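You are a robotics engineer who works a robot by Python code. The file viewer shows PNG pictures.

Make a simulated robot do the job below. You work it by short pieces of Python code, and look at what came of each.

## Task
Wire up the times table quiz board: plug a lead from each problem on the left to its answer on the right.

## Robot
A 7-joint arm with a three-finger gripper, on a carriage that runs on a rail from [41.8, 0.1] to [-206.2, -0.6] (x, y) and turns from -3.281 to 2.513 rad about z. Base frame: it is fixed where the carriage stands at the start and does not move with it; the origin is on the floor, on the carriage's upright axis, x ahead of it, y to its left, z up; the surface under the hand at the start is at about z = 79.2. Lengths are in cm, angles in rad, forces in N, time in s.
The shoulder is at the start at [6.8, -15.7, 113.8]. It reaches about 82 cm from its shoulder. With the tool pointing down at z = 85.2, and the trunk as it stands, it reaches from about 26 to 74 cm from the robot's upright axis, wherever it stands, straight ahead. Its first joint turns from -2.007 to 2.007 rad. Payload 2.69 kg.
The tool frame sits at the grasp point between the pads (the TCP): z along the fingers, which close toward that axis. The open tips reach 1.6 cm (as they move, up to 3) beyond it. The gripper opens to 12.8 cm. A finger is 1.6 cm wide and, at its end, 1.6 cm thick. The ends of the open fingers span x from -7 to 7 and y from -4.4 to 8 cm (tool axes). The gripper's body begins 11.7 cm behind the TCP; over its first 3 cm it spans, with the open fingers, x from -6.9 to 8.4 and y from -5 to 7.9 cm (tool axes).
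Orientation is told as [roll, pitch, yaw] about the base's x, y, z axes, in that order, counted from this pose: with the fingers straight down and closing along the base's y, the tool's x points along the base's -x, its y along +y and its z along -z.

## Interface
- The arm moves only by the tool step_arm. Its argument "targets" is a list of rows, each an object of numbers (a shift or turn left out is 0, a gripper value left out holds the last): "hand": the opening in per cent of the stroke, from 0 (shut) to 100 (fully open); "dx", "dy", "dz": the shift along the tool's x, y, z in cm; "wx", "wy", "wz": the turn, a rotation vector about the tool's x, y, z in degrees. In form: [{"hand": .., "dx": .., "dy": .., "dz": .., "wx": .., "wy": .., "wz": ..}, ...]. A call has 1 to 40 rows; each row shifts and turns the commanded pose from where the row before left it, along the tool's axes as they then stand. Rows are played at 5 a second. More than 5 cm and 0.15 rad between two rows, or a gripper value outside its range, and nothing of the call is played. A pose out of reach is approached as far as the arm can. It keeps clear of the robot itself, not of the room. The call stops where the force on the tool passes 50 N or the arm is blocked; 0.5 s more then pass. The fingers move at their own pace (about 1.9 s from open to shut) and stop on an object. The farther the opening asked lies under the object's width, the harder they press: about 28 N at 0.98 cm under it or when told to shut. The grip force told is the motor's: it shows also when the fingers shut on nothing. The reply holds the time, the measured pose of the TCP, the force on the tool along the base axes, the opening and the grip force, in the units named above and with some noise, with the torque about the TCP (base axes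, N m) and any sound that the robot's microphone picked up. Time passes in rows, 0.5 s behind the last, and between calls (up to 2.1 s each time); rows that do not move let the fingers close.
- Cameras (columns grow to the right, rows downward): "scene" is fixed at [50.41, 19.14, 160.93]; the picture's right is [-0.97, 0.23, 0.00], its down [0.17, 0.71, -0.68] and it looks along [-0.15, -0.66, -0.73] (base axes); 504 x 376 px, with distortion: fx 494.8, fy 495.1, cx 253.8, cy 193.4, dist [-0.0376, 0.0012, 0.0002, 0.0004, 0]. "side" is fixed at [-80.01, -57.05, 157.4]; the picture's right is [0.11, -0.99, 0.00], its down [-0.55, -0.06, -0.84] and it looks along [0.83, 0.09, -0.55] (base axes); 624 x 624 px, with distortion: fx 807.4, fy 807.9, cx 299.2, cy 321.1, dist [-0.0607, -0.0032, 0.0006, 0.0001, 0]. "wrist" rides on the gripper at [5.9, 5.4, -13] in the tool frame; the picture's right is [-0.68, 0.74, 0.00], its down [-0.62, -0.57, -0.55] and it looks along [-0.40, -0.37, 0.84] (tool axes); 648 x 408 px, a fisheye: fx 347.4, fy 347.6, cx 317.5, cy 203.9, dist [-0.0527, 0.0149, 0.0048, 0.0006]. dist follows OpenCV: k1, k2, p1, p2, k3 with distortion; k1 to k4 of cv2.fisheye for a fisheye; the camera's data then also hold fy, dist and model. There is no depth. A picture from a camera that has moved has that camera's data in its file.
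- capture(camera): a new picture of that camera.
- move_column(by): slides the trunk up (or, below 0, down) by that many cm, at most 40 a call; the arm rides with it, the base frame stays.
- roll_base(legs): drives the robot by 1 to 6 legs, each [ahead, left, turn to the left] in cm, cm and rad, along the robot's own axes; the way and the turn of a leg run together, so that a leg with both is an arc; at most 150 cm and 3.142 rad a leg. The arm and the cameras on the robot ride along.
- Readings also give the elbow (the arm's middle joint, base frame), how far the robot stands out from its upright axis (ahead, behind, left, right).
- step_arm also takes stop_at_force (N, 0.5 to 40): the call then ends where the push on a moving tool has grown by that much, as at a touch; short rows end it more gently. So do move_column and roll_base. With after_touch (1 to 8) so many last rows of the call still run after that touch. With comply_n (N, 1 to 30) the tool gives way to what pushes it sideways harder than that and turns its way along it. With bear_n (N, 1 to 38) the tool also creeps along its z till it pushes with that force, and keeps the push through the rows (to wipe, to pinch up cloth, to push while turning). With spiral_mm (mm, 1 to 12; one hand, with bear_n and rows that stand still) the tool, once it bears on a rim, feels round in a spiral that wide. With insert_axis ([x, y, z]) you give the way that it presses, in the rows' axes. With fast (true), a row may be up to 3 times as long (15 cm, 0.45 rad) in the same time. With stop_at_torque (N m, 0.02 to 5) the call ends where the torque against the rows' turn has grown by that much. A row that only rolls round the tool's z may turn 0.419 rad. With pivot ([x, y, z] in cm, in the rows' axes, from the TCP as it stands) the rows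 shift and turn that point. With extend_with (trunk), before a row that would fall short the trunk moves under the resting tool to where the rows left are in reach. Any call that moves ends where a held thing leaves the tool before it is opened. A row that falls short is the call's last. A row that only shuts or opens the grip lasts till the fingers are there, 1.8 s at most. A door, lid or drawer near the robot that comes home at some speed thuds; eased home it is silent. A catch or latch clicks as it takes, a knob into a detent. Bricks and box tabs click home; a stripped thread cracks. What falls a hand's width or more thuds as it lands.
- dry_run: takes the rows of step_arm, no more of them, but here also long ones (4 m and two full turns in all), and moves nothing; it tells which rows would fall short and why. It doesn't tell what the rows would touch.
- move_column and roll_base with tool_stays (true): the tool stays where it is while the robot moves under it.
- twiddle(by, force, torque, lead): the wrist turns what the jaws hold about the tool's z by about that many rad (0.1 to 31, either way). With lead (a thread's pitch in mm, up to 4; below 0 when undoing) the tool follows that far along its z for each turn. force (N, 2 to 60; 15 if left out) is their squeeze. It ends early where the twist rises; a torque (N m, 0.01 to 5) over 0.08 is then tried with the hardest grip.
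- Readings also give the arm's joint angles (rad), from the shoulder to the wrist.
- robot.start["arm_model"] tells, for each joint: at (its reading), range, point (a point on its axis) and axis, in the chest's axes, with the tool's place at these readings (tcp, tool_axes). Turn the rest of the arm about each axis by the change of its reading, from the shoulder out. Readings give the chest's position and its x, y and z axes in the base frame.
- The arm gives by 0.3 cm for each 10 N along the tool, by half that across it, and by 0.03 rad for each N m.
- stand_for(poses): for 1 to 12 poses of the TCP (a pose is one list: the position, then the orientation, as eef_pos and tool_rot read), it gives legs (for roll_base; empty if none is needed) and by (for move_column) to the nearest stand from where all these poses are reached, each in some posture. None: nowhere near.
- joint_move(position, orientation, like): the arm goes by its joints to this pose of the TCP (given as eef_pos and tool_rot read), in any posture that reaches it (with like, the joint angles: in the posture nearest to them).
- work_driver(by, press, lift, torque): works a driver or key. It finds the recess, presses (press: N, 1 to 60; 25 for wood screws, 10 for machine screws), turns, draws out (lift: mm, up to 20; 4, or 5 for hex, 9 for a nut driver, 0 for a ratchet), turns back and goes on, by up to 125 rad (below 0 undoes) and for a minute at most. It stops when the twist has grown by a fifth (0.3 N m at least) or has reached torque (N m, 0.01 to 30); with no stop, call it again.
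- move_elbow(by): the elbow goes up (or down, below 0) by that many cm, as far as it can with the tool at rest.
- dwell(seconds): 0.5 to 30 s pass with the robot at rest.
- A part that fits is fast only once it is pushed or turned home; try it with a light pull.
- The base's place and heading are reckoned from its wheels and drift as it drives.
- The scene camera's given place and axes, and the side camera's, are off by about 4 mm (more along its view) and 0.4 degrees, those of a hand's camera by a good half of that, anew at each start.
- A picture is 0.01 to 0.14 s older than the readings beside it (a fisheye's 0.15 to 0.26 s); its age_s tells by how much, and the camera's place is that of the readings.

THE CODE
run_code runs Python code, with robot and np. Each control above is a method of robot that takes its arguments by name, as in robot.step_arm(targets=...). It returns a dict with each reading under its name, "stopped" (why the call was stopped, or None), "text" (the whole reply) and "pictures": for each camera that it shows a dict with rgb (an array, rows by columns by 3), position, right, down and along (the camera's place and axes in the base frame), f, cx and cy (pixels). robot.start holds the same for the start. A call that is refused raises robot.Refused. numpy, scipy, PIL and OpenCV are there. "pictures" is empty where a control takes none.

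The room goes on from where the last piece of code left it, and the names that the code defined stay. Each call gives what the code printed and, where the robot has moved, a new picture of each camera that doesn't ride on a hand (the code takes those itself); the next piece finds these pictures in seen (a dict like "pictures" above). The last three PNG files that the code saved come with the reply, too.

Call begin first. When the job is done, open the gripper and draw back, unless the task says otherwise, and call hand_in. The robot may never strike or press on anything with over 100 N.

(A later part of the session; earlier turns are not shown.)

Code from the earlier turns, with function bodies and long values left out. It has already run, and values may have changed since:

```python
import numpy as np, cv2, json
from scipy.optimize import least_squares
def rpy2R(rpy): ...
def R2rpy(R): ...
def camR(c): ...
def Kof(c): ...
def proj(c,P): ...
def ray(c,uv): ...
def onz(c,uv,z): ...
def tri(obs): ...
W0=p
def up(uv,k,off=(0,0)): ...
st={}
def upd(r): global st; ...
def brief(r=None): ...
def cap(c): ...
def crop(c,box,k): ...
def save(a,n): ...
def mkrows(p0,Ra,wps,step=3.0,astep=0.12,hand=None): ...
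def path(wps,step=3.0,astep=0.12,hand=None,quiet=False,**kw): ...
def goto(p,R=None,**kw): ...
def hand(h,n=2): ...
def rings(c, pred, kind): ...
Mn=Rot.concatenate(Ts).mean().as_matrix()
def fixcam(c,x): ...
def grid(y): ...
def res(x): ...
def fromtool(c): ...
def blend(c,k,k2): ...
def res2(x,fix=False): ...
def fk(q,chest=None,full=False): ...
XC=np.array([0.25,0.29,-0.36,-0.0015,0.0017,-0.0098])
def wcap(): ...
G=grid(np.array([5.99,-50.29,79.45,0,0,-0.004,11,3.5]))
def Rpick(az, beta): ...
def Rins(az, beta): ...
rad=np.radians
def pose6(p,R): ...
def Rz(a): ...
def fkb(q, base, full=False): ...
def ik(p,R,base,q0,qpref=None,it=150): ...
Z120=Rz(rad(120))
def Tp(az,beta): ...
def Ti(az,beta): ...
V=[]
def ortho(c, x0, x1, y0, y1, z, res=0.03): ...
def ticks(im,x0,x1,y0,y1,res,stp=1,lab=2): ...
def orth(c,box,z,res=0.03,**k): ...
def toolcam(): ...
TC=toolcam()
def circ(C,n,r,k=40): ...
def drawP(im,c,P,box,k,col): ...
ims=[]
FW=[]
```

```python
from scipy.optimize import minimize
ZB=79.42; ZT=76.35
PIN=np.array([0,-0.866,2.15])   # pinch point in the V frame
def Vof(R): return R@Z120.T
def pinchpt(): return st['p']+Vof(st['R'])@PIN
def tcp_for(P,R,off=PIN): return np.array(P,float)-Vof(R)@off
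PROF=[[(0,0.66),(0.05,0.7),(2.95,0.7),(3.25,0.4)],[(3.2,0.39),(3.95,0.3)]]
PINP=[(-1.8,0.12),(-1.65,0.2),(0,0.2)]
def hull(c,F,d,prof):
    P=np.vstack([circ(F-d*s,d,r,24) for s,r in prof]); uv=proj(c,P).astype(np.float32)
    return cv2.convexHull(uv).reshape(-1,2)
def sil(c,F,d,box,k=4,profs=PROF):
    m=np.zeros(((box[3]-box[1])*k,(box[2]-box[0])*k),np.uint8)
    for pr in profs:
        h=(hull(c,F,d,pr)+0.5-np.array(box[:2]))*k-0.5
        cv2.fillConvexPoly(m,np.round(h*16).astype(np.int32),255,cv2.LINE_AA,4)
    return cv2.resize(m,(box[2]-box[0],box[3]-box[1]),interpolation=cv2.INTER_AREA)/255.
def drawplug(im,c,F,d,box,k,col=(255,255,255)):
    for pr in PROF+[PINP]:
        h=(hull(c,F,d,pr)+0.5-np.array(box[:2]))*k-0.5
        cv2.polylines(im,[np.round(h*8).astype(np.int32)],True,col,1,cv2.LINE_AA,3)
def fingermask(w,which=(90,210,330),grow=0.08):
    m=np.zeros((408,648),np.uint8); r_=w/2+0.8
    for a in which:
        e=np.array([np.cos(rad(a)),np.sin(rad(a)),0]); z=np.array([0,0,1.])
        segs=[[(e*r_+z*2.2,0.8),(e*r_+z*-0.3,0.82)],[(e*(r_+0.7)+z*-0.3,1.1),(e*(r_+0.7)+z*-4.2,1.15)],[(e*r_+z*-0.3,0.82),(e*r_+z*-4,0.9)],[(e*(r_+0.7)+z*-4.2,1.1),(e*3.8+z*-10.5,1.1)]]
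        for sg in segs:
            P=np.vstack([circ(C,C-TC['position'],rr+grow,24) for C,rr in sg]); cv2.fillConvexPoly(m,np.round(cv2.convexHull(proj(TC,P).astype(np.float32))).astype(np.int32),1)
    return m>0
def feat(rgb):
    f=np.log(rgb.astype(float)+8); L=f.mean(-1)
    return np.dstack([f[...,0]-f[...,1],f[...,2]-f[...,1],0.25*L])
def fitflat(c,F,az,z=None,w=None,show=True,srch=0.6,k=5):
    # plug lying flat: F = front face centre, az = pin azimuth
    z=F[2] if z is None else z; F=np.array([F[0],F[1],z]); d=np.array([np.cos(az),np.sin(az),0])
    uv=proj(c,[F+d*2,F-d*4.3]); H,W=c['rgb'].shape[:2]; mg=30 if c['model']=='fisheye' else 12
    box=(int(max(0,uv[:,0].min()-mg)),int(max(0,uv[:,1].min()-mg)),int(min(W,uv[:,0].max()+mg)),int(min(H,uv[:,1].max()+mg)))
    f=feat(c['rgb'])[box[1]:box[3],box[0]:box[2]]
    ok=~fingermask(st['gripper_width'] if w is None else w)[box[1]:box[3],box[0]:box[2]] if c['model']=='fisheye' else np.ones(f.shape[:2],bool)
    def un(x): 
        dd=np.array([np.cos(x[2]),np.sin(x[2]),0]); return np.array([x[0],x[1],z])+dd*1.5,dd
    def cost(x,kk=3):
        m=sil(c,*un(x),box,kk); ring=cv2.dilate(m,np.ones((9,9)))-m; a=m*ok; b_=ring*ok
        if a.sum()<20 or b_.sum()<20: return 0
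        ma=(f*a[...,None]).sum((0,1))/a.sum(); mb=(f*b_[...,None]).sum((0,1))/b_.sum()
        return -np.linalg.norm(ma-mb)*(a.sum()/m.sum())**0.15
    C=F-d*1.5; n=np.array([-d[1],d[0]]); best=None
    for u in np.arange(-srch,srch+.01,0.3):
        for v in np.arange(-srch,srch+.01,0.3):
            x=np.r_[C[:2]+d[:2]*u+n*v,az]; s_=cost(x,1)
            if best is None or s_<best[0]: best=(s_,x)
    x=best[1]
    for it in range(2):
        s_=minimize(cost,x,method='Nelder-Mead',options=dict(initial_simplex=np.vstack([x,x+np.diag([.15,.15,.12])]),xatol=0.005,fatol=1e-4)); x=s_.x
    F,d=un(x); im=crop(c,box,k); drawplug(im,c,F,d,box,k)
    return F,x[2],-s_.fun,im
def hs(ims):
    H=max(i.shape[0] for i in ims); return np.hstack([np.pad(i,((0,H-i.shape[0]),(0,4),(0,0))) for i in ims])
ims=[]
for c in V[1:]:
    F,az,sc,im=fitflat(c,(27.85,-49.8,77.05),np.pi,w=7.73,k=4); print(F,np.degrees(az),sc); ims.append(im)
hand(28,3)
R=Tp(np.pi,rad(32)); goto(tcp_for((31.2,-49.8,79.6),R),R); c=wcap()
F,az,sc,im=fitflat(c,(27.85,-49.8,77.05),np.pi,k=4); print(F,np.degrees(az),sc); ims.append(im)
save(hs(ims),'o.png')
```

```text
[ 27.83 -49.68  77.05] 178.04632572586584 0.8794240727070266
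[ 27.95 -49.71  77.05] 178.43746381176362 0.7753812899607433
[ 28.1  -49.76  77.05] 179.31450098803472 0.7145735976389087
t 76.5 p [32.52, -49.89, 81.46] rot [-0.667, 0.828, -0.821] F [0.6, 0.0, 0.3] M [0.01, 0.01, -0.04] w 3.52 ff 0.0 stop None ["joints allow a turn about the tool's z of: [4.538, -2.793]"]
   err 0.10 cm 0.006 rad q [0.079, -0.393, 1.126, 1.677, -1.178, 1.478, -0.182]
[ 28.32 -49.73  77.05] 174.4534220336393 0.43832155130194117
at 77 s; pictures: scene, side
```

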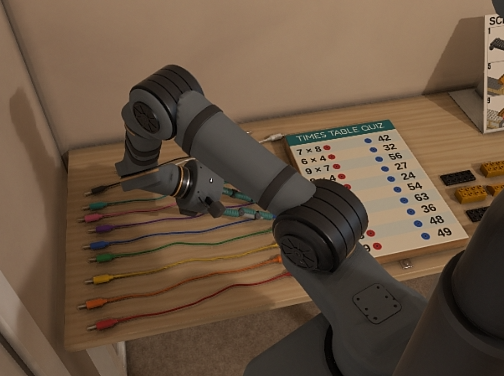

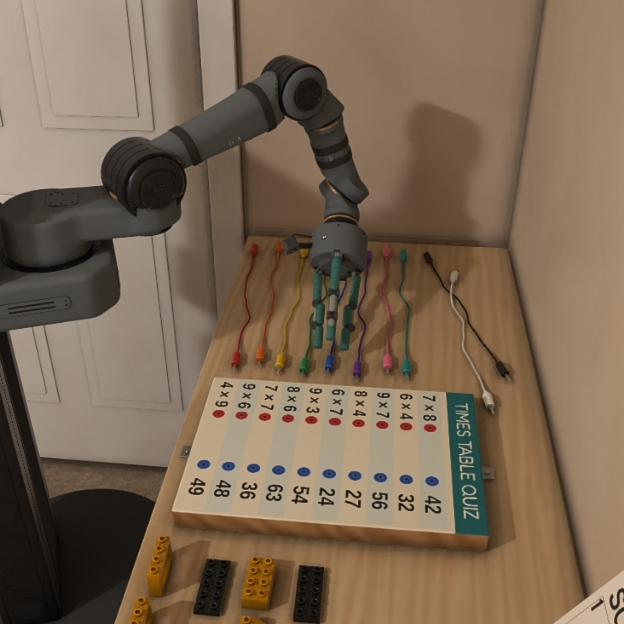

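View /workdir/runs/start0/o.png

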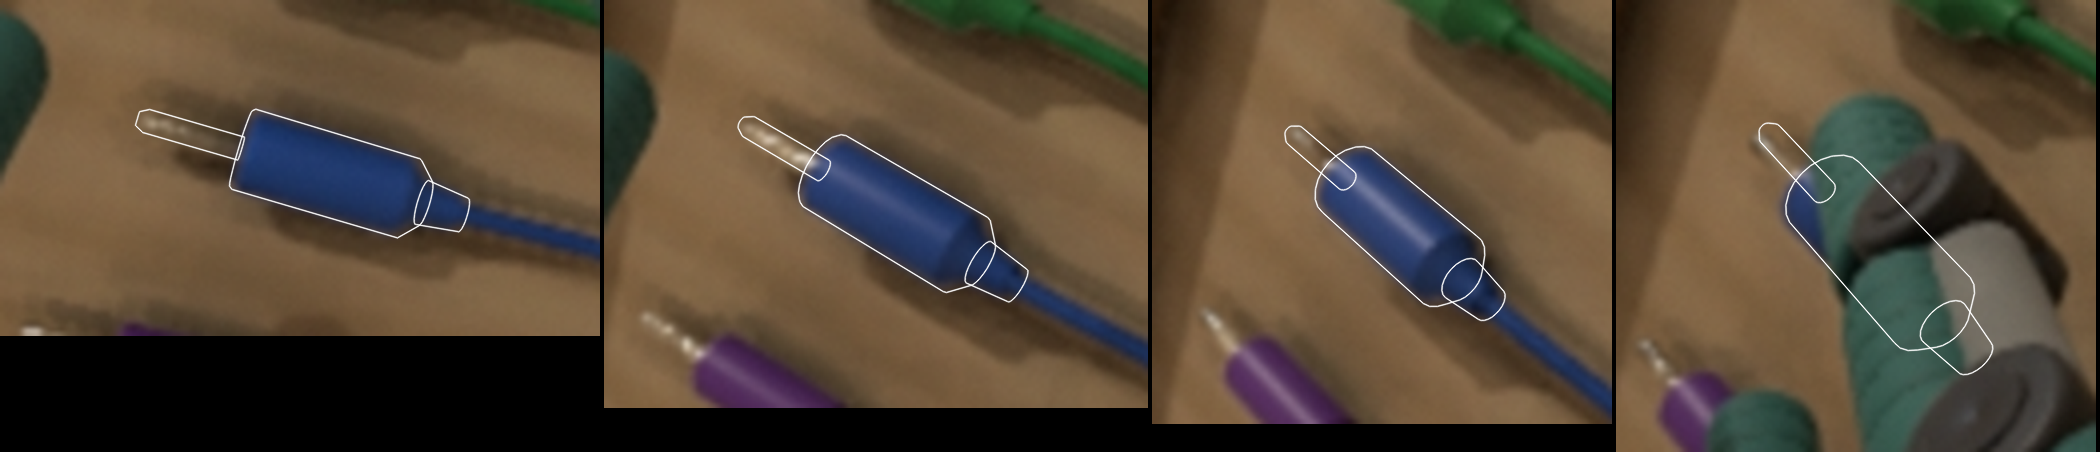

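```python
def w2h(w): return w/12.8*100
R=Tp(np.pi,rad(32))
hand(w2h(2.9),3)
goto(tcp_for((30.2,-49.75,78.0),R),R); goto(tcp_for((30.2,-49.75,78.0),R),R)
print(pinchpt())
goto(tcp_for((30.2,-49.75,76.6),R),R,step=0.15,stop_at_force=3); print(pinchpt())
upd(robot.dwell(seconds=0.5)); brief(); print(pinchpt())
c=wcap(); a=cap('scene'); d_=cap('side')
save(hs([crop(c,(220,80,420,280),3),crop(a,(150,160,300,260),4),crop(d_,(290,300,370,400),5)]),'o.png')
```

```text
t 78.2 p [31.51, -49.67, 79.8] rot [-0.682, 0.823, -0.833] F [-0.3, 0.0, 0.1] M [0.0, 0.0, 0.03] w 2.91 ff 0.1 stop None ["joints allow a turn about the tool's z of: [4.538, -2.793]"]
   err 0.12 cm 0.005 rad q [0.094, -0.401, 1.169, 1.684, -1.189, 1.433, -0.119]
t 78.6 p [31.63, -49.73, 79.84] rot [-0.672, 0.829, -0.823] F [-0.3, 1.3, 0.4] M [0.02, 0.02, -0.03] w 2.91 ff 0.0 stop None ["joints allow a turn about the tool's z of: [4.538, -2.793]"]
   err 0.08 cm 0.006 rad q [0.091, -0.396, 1.168, 1.679, -1.185, 1.44, -0.136]
[ 30.26 -49.73  77.97]
t 80.8 p [31.47, -49.87, 79.27] rot [-0.674, 0.828, -0.827] F [0.9, -0.9, 0.4] M [-0.03, 0.02, -0.01] w 2.91 ff 0.0 stop stopped in row 8: the force on the tool changed by as much as was asked; the commanded pose now lies on the row's line, as far along as the tool got ["joints allow a turn about the tool's z of: [4.538, -2.793]", "stopped in row 8: the force on the tool changed by as much as was asked; the commanded pose now lies on the row's line, as far along as the tool got"]
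   err 0.81 cm 0.003 rad q [0.093, -0.393, 1.192, 1.662, -1.189, 1.433, -0.127]
[ 30.1  -49.87  77.4 ]
t 81.3 p [31.47, -49.87, 79.27] rot [-0.674, 0.828, -0.827] F [-1.3, -0.6, 0.8] M [-0.02, 0.0, 0.01] w 2.91 ff 0.0 stop None ['mean force: [0.25, -0.6, 0.34]']
[ 30.1  -49.87  77.4 ]
at 81 s; pictures: scene, side, o.png
```

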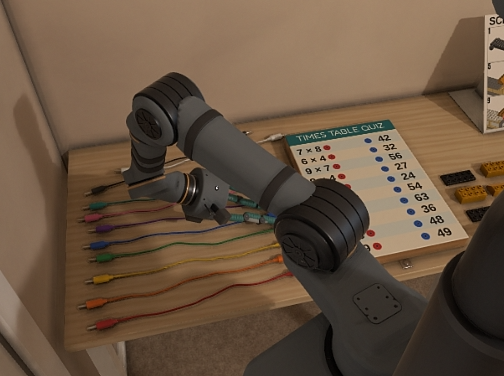

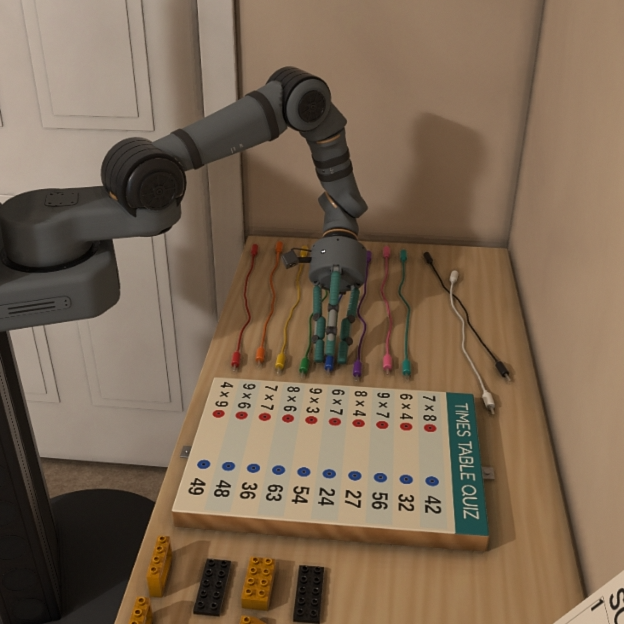

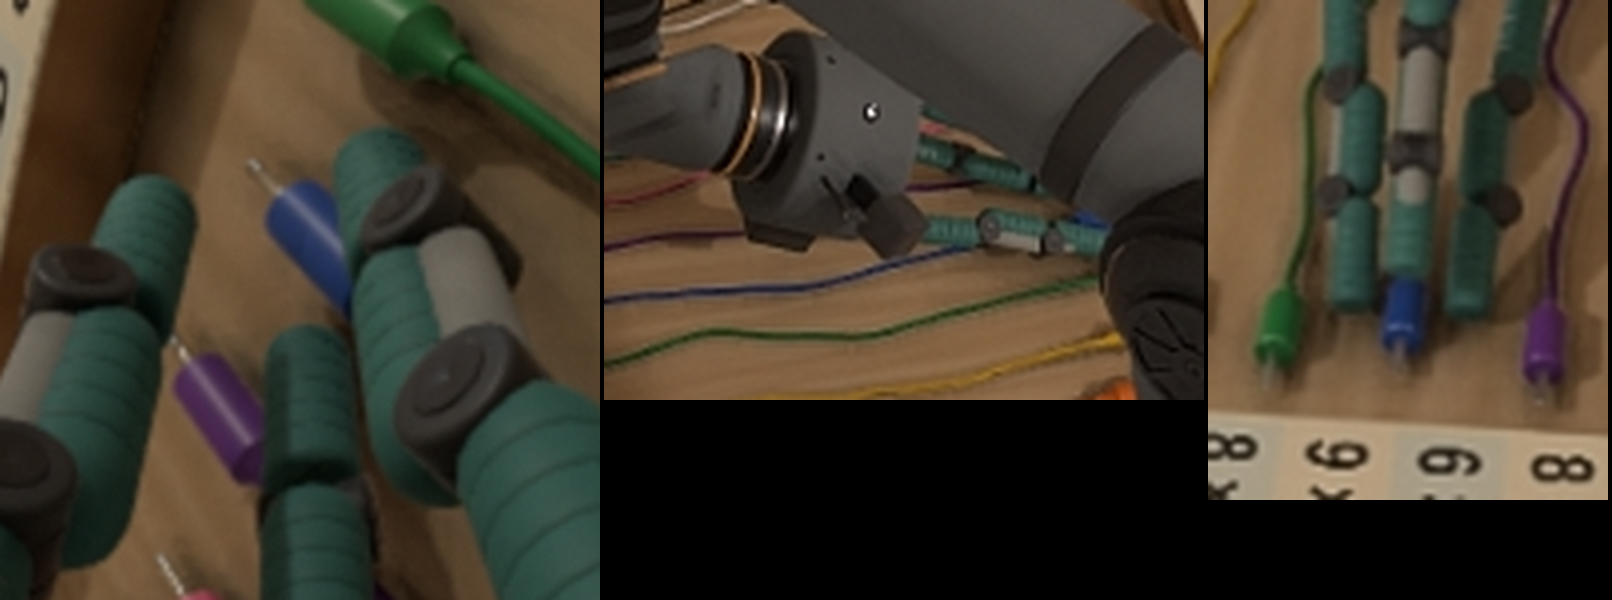

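```python
def mf():
    for l in st['text'].split('\n'):
        if l.startswith('mean force'): return np.array(eval(l.split(':')[1]))
    return np.array(st['wrist_force'])
def rel(dw,n=1,hand=None,rest=0,**kw):
    d=st['R'].T@np.array(dw,float)/n; row=dict(dx=float(d[0]),dy=float(d[1]),dz=float(d[2]))
    if hand is not None: row['hand']=float(hand)
    return upd(robot.step_arm(targets=[row]*n+[{'dx':0.0}]*rest,**kw))
hand(w2h(2.3),3); print(pinchpt(),mf(),st['gripper_width'])
for i in range(6):
    rel((0,0,-0.08),rest=4); print(pinchpt(),mf())
    if mf()[2]>3: break
hand(0,6); brief(); print(pinchpt())
c=wcap(); a=cap('scene'); d_=cap('side')
save(hs([crop(c,(220,80,420,280),3),crop(d_,(290,300,370,400),6)]),'o.png')
```

```text
[ 30.14 -49.85  77.4 ] [ 0.14 -0.1   0.37] 2.31
[ 30.22 -49.84  77.25] [-0.03  0.02 -0.34]
[ 30.15 -50.03  77.21] [ 0.17  0.38 -0.18]
[ 30.06 -49.85  77.15] [-1.02 -1.52  2.17]
[ 30.07 -49.85  77.15] [-2.12 -1.2   7.19]
t 88.4 p [31.68, -49.87, 78.96] rot [-0.678, 0.826, -0.835] F [-0.2, -1.2, 0.2] M [-0.01, -0.02, -0.01] w 1.76 ff 24.5 stop None ['mean force: [-0.75, -0.33, 1.95]', "joints allow a turn about the tool's z of: [4.538, -2.793]"]
[ 30.31 -49.86  77.09]
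at 88 s; pictures: scene, side, o.png
```

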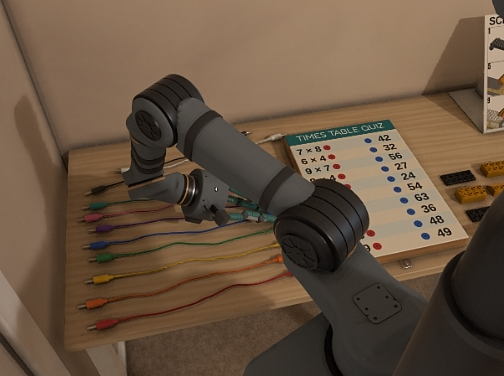

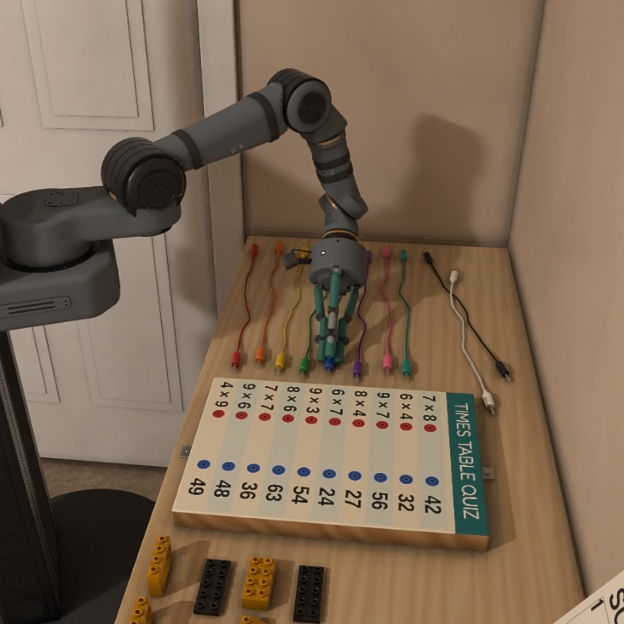

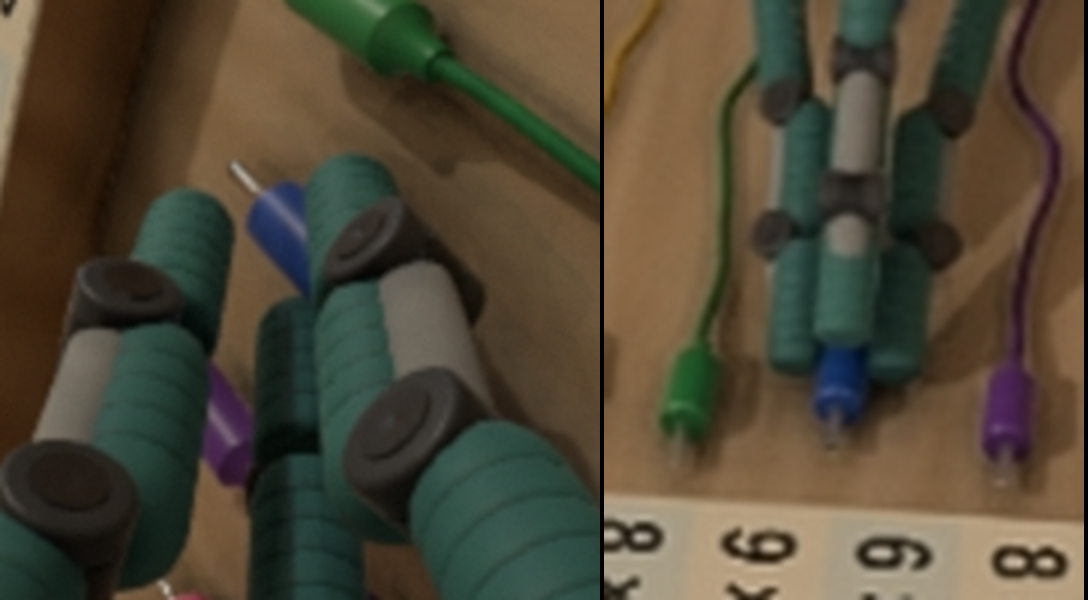

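```python
BOX=(250,100,380,230)
H=[c]
rel((0,0,3),n=3,rest=2); brief(); H.append(wcap())
R=Tp(np.pi,rad(32)); goto(tcp_for((26,-49.5,88),R),R); H.append(wcap())
R=Ti(np.pi,0); R2=Ti(np.pi,rad(32))
path([(tcp_for((20,-49,88),R),R),(tcp_for((13,-48.6,87),R2),R2)]); upd(robot.dwell(seconds=1)); brief(); H.append(wcap())
save(hs([crop(c,BOX,3) for c in H]),'o.png'); save(H[-1]['rgb'],'w.png')
```

```text
t 89.6 p [31.5, -49.89, 81.94] rot [-0.677, 0.827, -0.834] F [-0.6, 1.2, 0.1] M [0.01, 0.01, 0.0] w 1.76 ff 24.3 stop None ['mean force: [0.14, 0.25, 0.13]', "joints allow a turn about the tool's z of: [4.538, -2.793]"]
t 90.8 p [27.34, -49.37, 89.65] rot [-0.673, 0.823, -0.829] F [0.7, -0.3, -0.8] M [0.0, 0.04, -0.05] w 1.76 ff 24.7 stop None ["joints allow a turn about the tool's z of: [3.316, -2.793]"]
   err 0.26 cm 0.003 rad q [0.162, -0.405, 0.822, 1.939, -1.234, 1.494, -0.23]
t 94.2 p [11.2, -48.75, 88.52] rot [0.308, -0.483, -0.599] F [-0.2, -0.2, 0.5] M [0.01, 0.02, -0.01] w 1.76 ff 24.9 stop None ["joints allow a turn about the tool's z of: [5.411, -0.698]"]
   err 0.23 cm 0.008 rad q [1.171, -0.241, 0.663, 1.817, 0.213, 1.237, -2.311]
t 95.2 p [11.14, -48.65, 88.45] rot [0.308, -0.483, -0.597] F [0.7, -0.3, -0.2] M [-0.03, 0.0, 0.01] w 1.76 ff 25.2 stop None ['mean force: [-0.09, -0.17, -0.13]']
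at 95 s; pictures: scene, side, o.png, w.png
```

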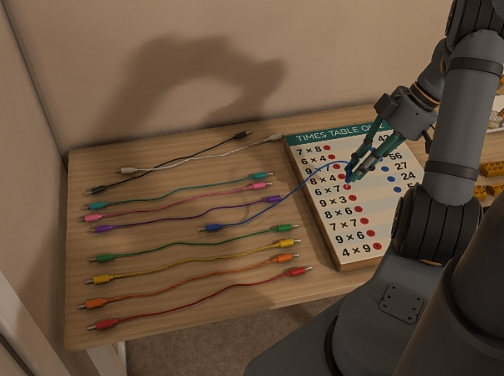

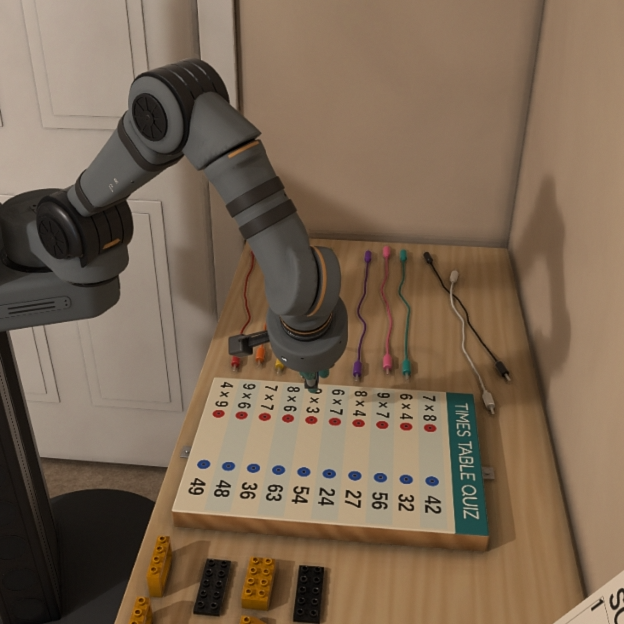

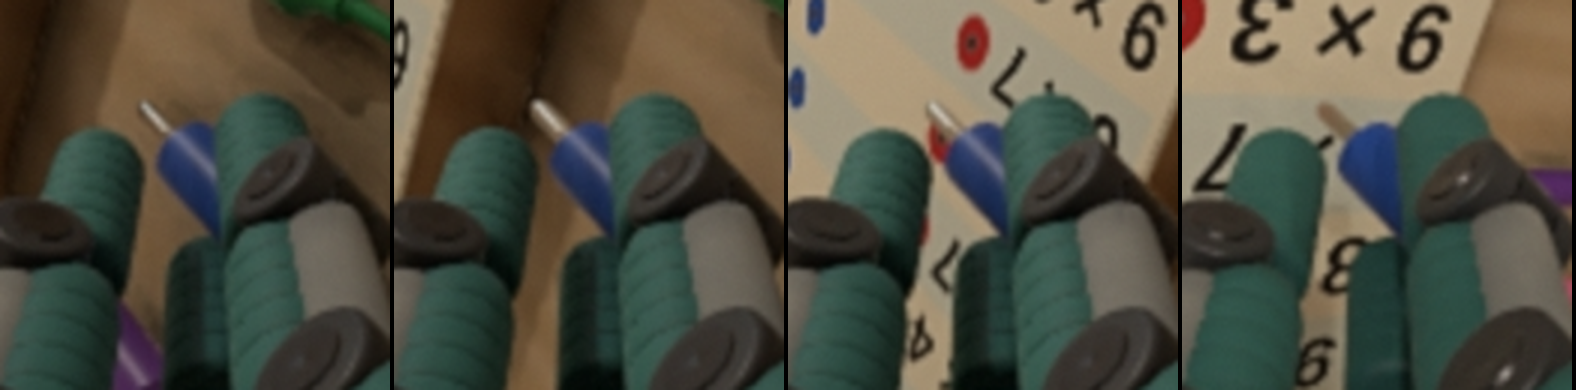

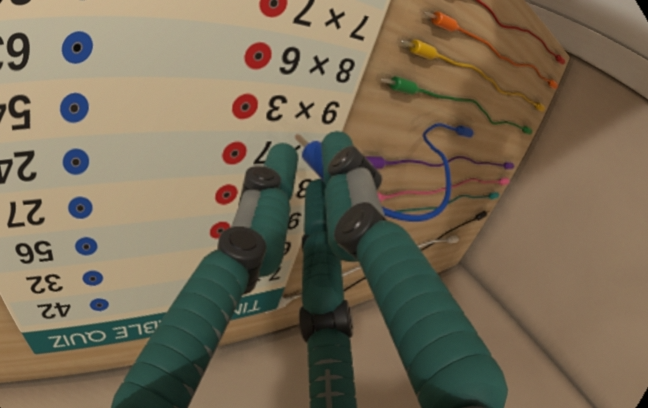

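```python
def vcam():
    d=dict(TC); d['position']=Z120@TC['position']; M=camR(TC)@Z120.T; d['right'],d['down'],d['along']=M; return d
VC=vcam()
def fithand(c,x0=None,w=None,k=5,lat=0.0):
    # x=(s along the plug from pinch to front face, sideways offset, angle)
    box=(275,115,345,195); f=feat(c['rgb'])[box[1]:box[3],box[0]:box[2]]
    ok=~fingermask(st['gripper_width'] if w is None else w,which=(90,330),grow=0.1)[box[1]:box[3],box[0]:box[2]]
    def un(x):
        d=np.array([0,np.sin(x[2]),np.cos(x[2])]); n=np.array([0,np.cos(x[2]),-np.sin(x[2])]); return PIN+d*x[0]+n*x[1]+np.array([lat,0,0]),d
    def cost(x):
        m=sil(VC,*un(x),box,3); ring=cv2.dilate(m,np.ones((7,7)))-m; a=m*ok; b_=ring*ok
        if a.sum()<20 or b_.sum()<20: return 0
        ma=(f*a[...,None]).sum((0,1))/a.sum(); da=np.linalg.norm(f-ma,axis=2)
        return -((da*b_).sum()/b_.sum()-(da*a).sum()/a.sum())+0.1*(x[1]+0.12)**2
    best=None
    for s0 in (1.8,2.4,2.9):
        x=np.array([s0,-0.15,rad(32)]) if x0 is None else np.array(x0)
        s_=minimize(cost,x,method='Nelder-Mead',options=dict(initial_simplex=np.vstack([x,x+np.diag([.2,.1,.1])]),xatol=0.003,fatol=1e-5))
        if best is None or s_.fun<best.fun: best=s_
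    F,d=un(best.x); im=crop(c,box,k); drawplug(im,VC,F,d,box,k)
    return F,d,best.x,im
ims=[]
for c in H:
    F,d,x,im=fithand(c); print(F,x[:2],np.degrees(x[2]),'tip',F+1.8*d,proj(VC,F+1.8*d)); ims.append(im)
save(hs(ims),'o.png')
def onx0(uv):
    v=ray(VC,uv)[0]; return VC['position']-v*VC['position'][0]/v[0]
print(onx0((296.4,135)))
o=rings(H[-1],G[:10],'r')+rings(H[-1],G[10:],'b')
for i,x in enumerate(o):
    if x is not None: print(i,x[1]-G[i],x[2])
```

```text
[ 0.   -0.    4.11] [ 2.13 -0.26] 30.71434012671797 tip [0.   0.92 5.66] [[298.46 135.87]]
[0.   0.05 4.1 ] [ 2.13 -0.3 ] 33.030912692839905 tip [0.   1.03 5.61] [[296.65 135.71]]
[ 0.   -0.01  4.09] [ 2.09 -0.31] 32.13668042986833 tip [0.   0.94 5.61] [[298.03 136.04]]
[ 0.   -0.05  4.12] [ 2.11 -0.33] 31.580530449886105 tip [0.   0.9  5.66] [[298.82 135.98]]
[-0.    1.05  5.71]
3 [-0.21  0.12  0.  ] 0.8348480860540006
4 [-0.21  0.08  0.  ] 0.8365240306090707
5 [-0.22  0.05  0.  ] 0.8471114492277493
6 [-0.22  0.01  0.  ] 0.8395626313536031
10 [-0.06  0.24  0.  ] 0.8617153256670946
11 [-0.07  0.18  0.  ] 0.8381966241788754
12 [-0.09  0.12  0.  ] 0.8681922658508404
13 [-0.1   0.06  0.  ] 0.860384490393117
14 [-0.11  0.03  0.  ] 0.8825916119412038
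15 [-0.13 -0.01  0.  ] 0.8673118948968325
16 [-0.15 -0.04  0.  ] 0.8786879195296831
at 95 s; pictures: o.png
```

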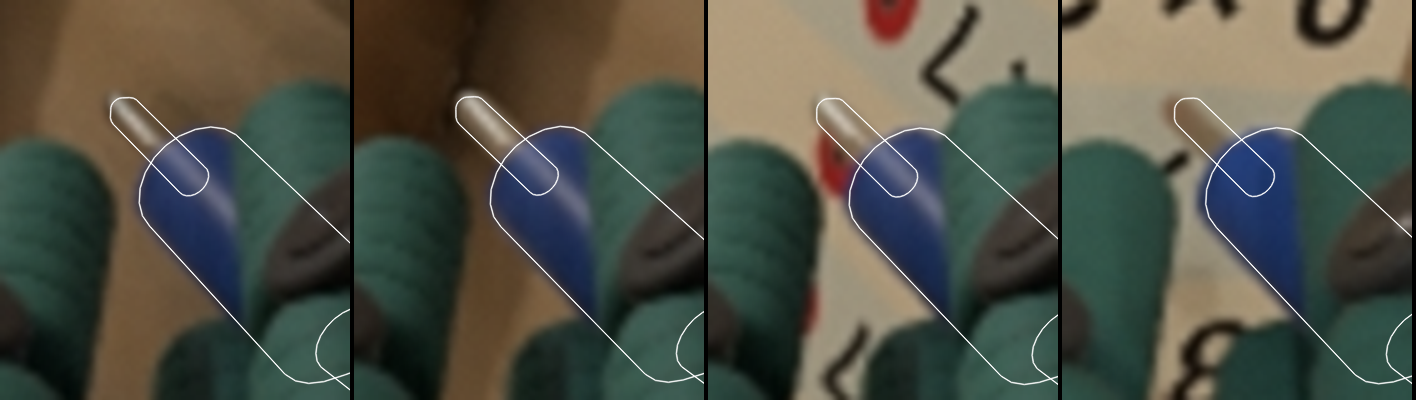

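```python
def wcap():
    c=cap('wrist'); c['tp']=st['p'].copy(); c['tR']=st['R'].copy()
    d=fixcam(fromtool(c),XC); d['w']=st['gripper_width']; return d
SH=np.array([-0.1,0.05,-0.1])
def locate(c,verbose=True):
    global SH
    fm=fingermask(c.get('w',st['gripper_width']))
    for it in range(2):
        Gs=G+SH; o=rings(c,Gs[:10],'r')+rings(c,Gs[10:],'b'); ob=[]
        for i,x in enumerate(o):
            if x is None: continue
            uv=np.round(proj(c,circ(x[1],(0,0,1),0.95,16))).astype(int)
            if fm[np.clip(uv[:,1],0,407),np.clip(uv[:,0],0,647)].any(): continue
            ob.append((i,x[0]))
        if len(ob)<2: print('too few rings',len(ob)); return None
        idx=[i for i,_ in ob]; U=np.array([u for _,u in ob])
        s_=least_squares(lambda t: np.r_[(proj(c,G[idx]+t)-U).ravel(),(t[2]+0.15)/0.5],SH,loss='soft_l1',f_scale=0.5); SH=s_.x
    if verbose: print('rings',idx,'shift',SH,'rms %.2f'%np.sqrt(np.mean(s_.fun**2)))
    return SH
F,az,sc,im=fitflat(H[0],(28.0,-49.8,76.95),np.pi,w=1.76); print(F,np.degrees(az)); Vh=Vof(H[0]['tR']); print('in V',Vh.T@(F-H[0]['tp']),Vh.T@(F+1.8*np.array([np.cos(az),np.sin(az),0])-H[0]['tp']))
tipV=np.array([0.05,1.03,5.85])
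locate(H[-1])
R=Ti(np.pi,rad(32))
def tipw(): return st['p']+Vof(st['R'])@tipV
def servo(i,dz,R,n=2):
    for k in range(n):
        goto(tcp_for(G[i]+SH+[0,0,dz],R,tipV),R,quiet=True); rel((0,0,0),rest=1); c=wcap(); locate(c); print('tip-socket',tipw()-G[i]-SH)
    return c
c=servo(5,0.6,R)
def showsock(c,i,k=8,box=(265,100,335,170)):
    im=crop(c,box,k); S=G[i]+SH
    drawP(im,c,circ(S,(0,0,1),0.85),box,k,(255,255,0)); T=c['tp']+Vof(c['tR'])@tipV
    drawP(im,c,np.array([T,[T[0],T[1],S[2]]]),box,k,(0,255,0)); return im
save(hs([showsock(c,5),crop(c,(265,100,335,170),8)]),'o.png')
```

```text
[ 28.26 -49.84  76.95] 179.1756729483288
in V [-0.02  0.1   3.96] [-0.04  1.05  5.49]
rings [5, 6, 10, 11, 12, 13, 14, 15, 16] shift [-0.12 -0.06 -0.19] rms 0.34
t 96.2 p [8.97, -48.73, 85.75] rot [0.302, -0.473, -0.595] F [0.2, 0.1, -0.5] M [-0.01, 0.01, -0.01] w 1.76 ff 24.0 stop None ["joints allow a turn about the tool's z of: [5.411, -0.698]"]
   err 0.45 cm 0.005 rad q [1.185, -0.218, 0.757, 1.768, 0.215, 1.194, -2.34]
rings [5, 6, 11, 12, 13, 14, 15, 16] shift [-0.18 -0.02  0.02] rms 0.34
tip-socket [-0.11 -0.19  0.78]
rings [6, 11, 12, 13, 14, 15, 16] shift [-0.15 -0.   -0.14] rms 0.19
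tip-socket [0.1  0.02 0.45]
at 98 s; pictures: scene, side, o.png
```

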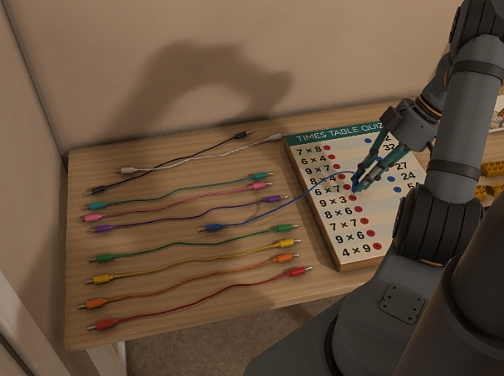

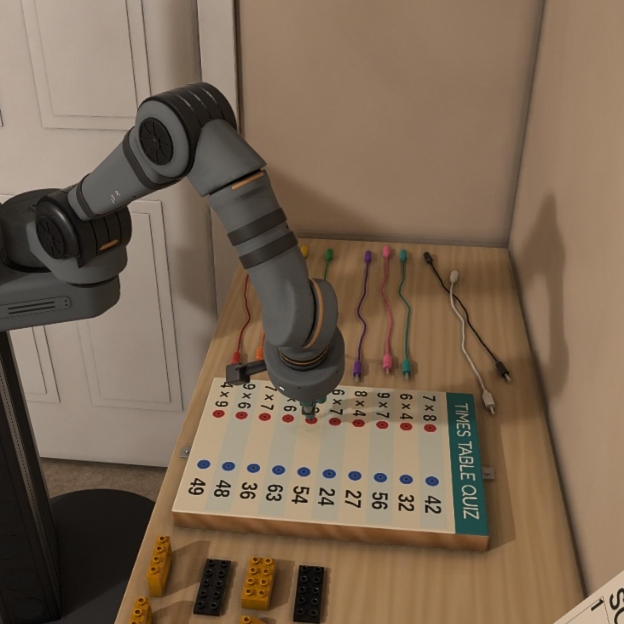

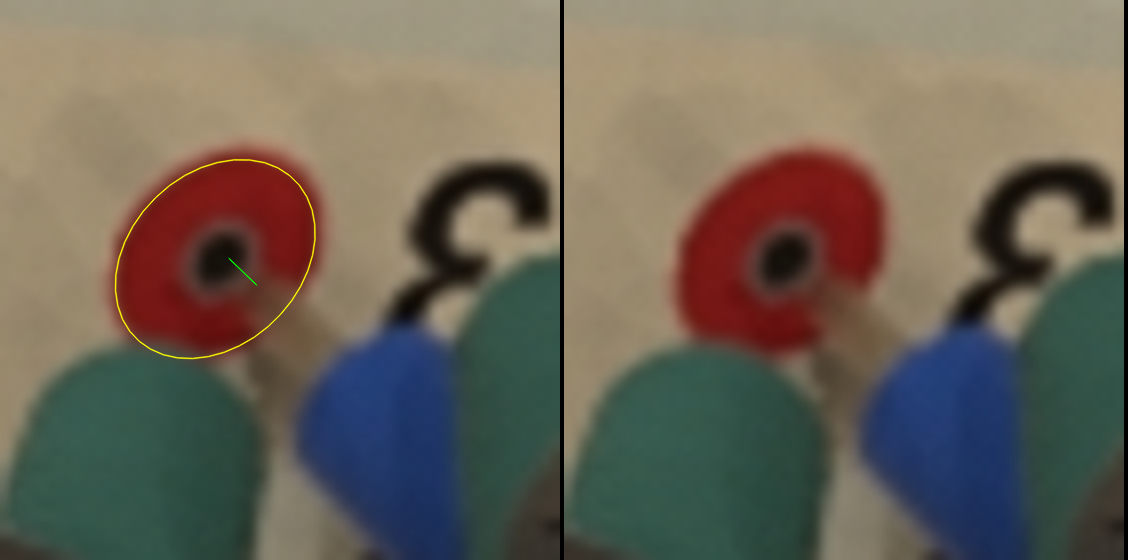

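```python
ims=[]
for k in range(10):
    rel((0,0,-0.15),rest=3); f_=mf(); c=wcap(); locate(c,False); print(k,'tip-socket',tipw()-G[5]-SH,'F',f_,st['gripper_width'],SH); ims.append(showsock(c,5,k=4.5))
    if f_[2]>2.5: break
while len(ims)<10: ims.append(ims[-1]*0)
save(np.vstack([hs(ims[:5]),hs(ims[5:])]),'o.png')
```

```text
0 tip-socket [ 0.02 -0.07  0.38] F [ 0.15 -0.13  0.05] 1.76 [-0.07 -0.14 -0.24]
1 tip-socket [ 0.06 -0.1   0.23] F [ 0.21 -0.06 -0.39] 1.76 [-0.15 -0.05 -0.12]
2 tip-socket [ 0.19 -0.14  0.07] F [-0.11  0.01  0.22] 1.76 [-0.07 -0.05 -0.08]
3 tip-socket [ 0.19 -0.13 -0.14] F [ 0.32  0.14 -0.53] 1.76 [-0.13  0.05 -0.22]
4 tip-socket [ 0.11 -0.01 -0.25] F [-0.36 -0.14  0.07] 1.76 [-0.21 -0.03 -0.13]
5 tip-socket [ 0.12 -0.02 -0.46] F [-0.23 -0.13 -0.31] 1.76 [-0.17 -0.03 -0.09]
6 tip-socket [ 0.14 -0.02 -0.58] F [ 0.25 -0.3   1.08] 1.76 [-0.17 -0.01 -0.09]
7 tip-socket [ 0.15 -0.04 -0.66] F [0.27 0.21 1.65] 1.76 [-0.17 -0.   -0.06]
8 tip-socket [ 0.14 -0.03 -0.74] F [ 1.63 -0.61  2.79] 1.76 [-0.07  0.09 -0.15]
at 106 s; pictures: scene, side, o.png
```

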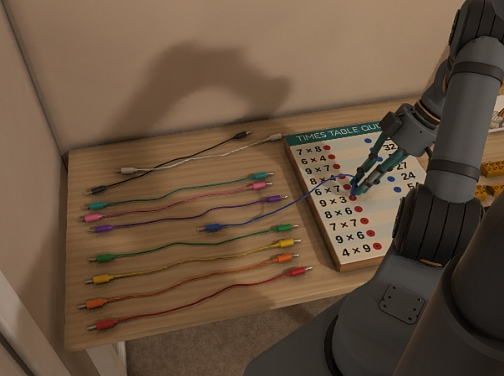

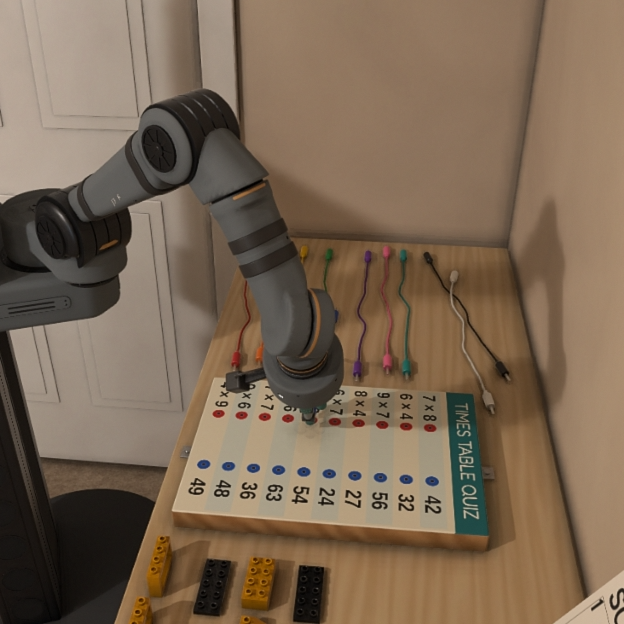

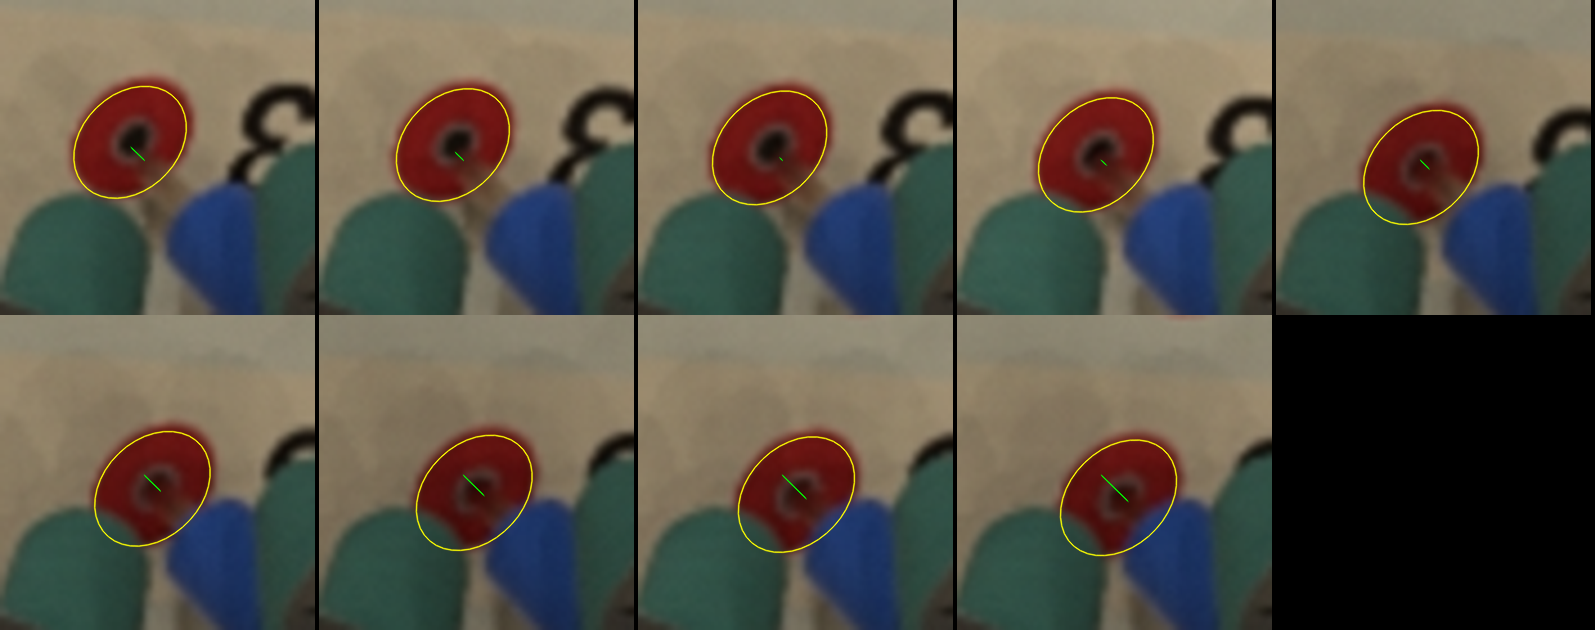

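```python
def avgcap(n=4):
    cs=[wcap() for i in range(n)]; c=dict(cs[-1]); c['rgb']=np.mean([x['rgb'].astype(float) for x in cs],0).astype(np.uint8); return c
def bright(im,g=1.6): return np.clip(255*(im/255.*g)**0.85,0,255).astype(np.uint8)
c=avgcap(); a=cap('scene')
F,d,x,im=fithand(c); print(F,x[:2],np.degrees(x[2]),'tip',F+1.8*d)
save(hs([bright(crop(c,(270,110,330,170),10)),im,bright(crop(a,(335,170,375,210),12))]),'o.png')
```

```text
[0.   0.04 4.12] [ 2.14 -0.33] 33.44583596698911 tip [0.   1.03 5.62]
at 106 s; pictures: o.png
```

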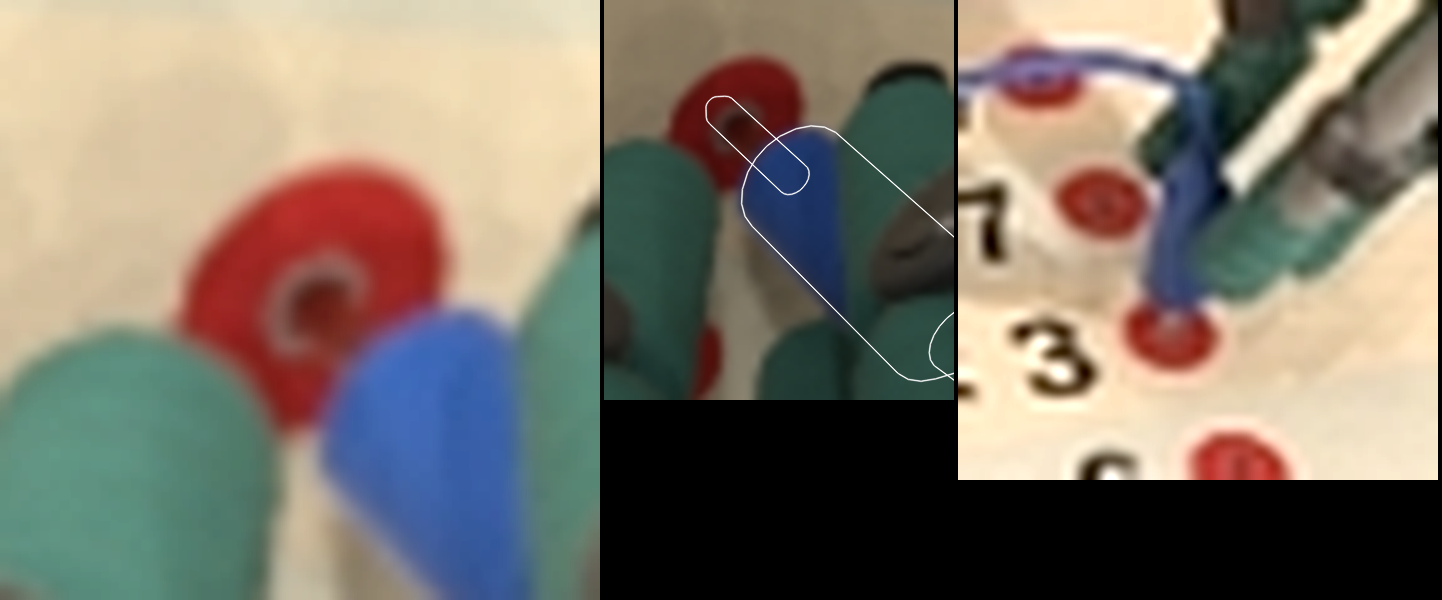

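```python
ims=[]
tipV=np.array([0.0,1.03,5.62])
for k in range(14):
    rel((0,0,-0.15),rest=3); f_=mf(); c=wcap(); locate(c,False); print(k,'tip-socket',tipw()-G[5]-SH,'F',f_,st['gripper_width'],st['finger_force'],[l for l in st['text'].split('\n') if 'ound' in l or 'click' in l]); ims.append(showsock(c,5,k=4.5))
    if f_[2]>16: break
ims=ims[-10:]
while len(ims)<10: ims.append(ims[-1]*0)
save(np.vstack([hs(ims[:5]),hs(ims[5:])]),'o.png')
a=cap('scene'); save(bright(crop(a,(325,160,385,220),10),1.3),'s.png')
```

```text
0 tip-socket [ 0.01  0.03 -0.7 ] F [1.36 0.05 2.85] 1.76 24.7 []
1 tip-socket [ 0.01  0.04 -0.96] F [ 1.04 -0.5   2.19] 1.76 24.7 []
2 tip-socket [ 0.01  0.02 -1.07] F [0.94 0.47 3.2 ] 1.76 23.7 []
3 tip-socket [ 0.01  0.03 -1.19] F [-0.01 -0.79  5.82] 1.76 25.0 []
4 tip-socket [ 0.    0.04 -1.24] F [0.44 1.09 8.1 ] 1.76 24.9 []
5 tip-socket [-0.    0.05 -1.34] F [ 0.25  0.45 10.31] 1.76 24.2 []
6 tip-socket [-0.    0.05 -1.55] F [ 0.87 -0.45  7.82] 1.76 25.0 []
7 tip-socket [-0.01  0.05 -1.73] F [-0.14  0.67  8.66] 1.76 25.2 []
8 tip-socket [-0.    0.04 -1.72] F [-0.06 -0.62 10.62] 1.76 24.3 []
9 tip-socket [ 0.01  0.02 -1.74] F [-1.57 -0.28 16.02] 1.76 24.3 []
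at 115 s; pictures: scene, side, o.png, s.png
```

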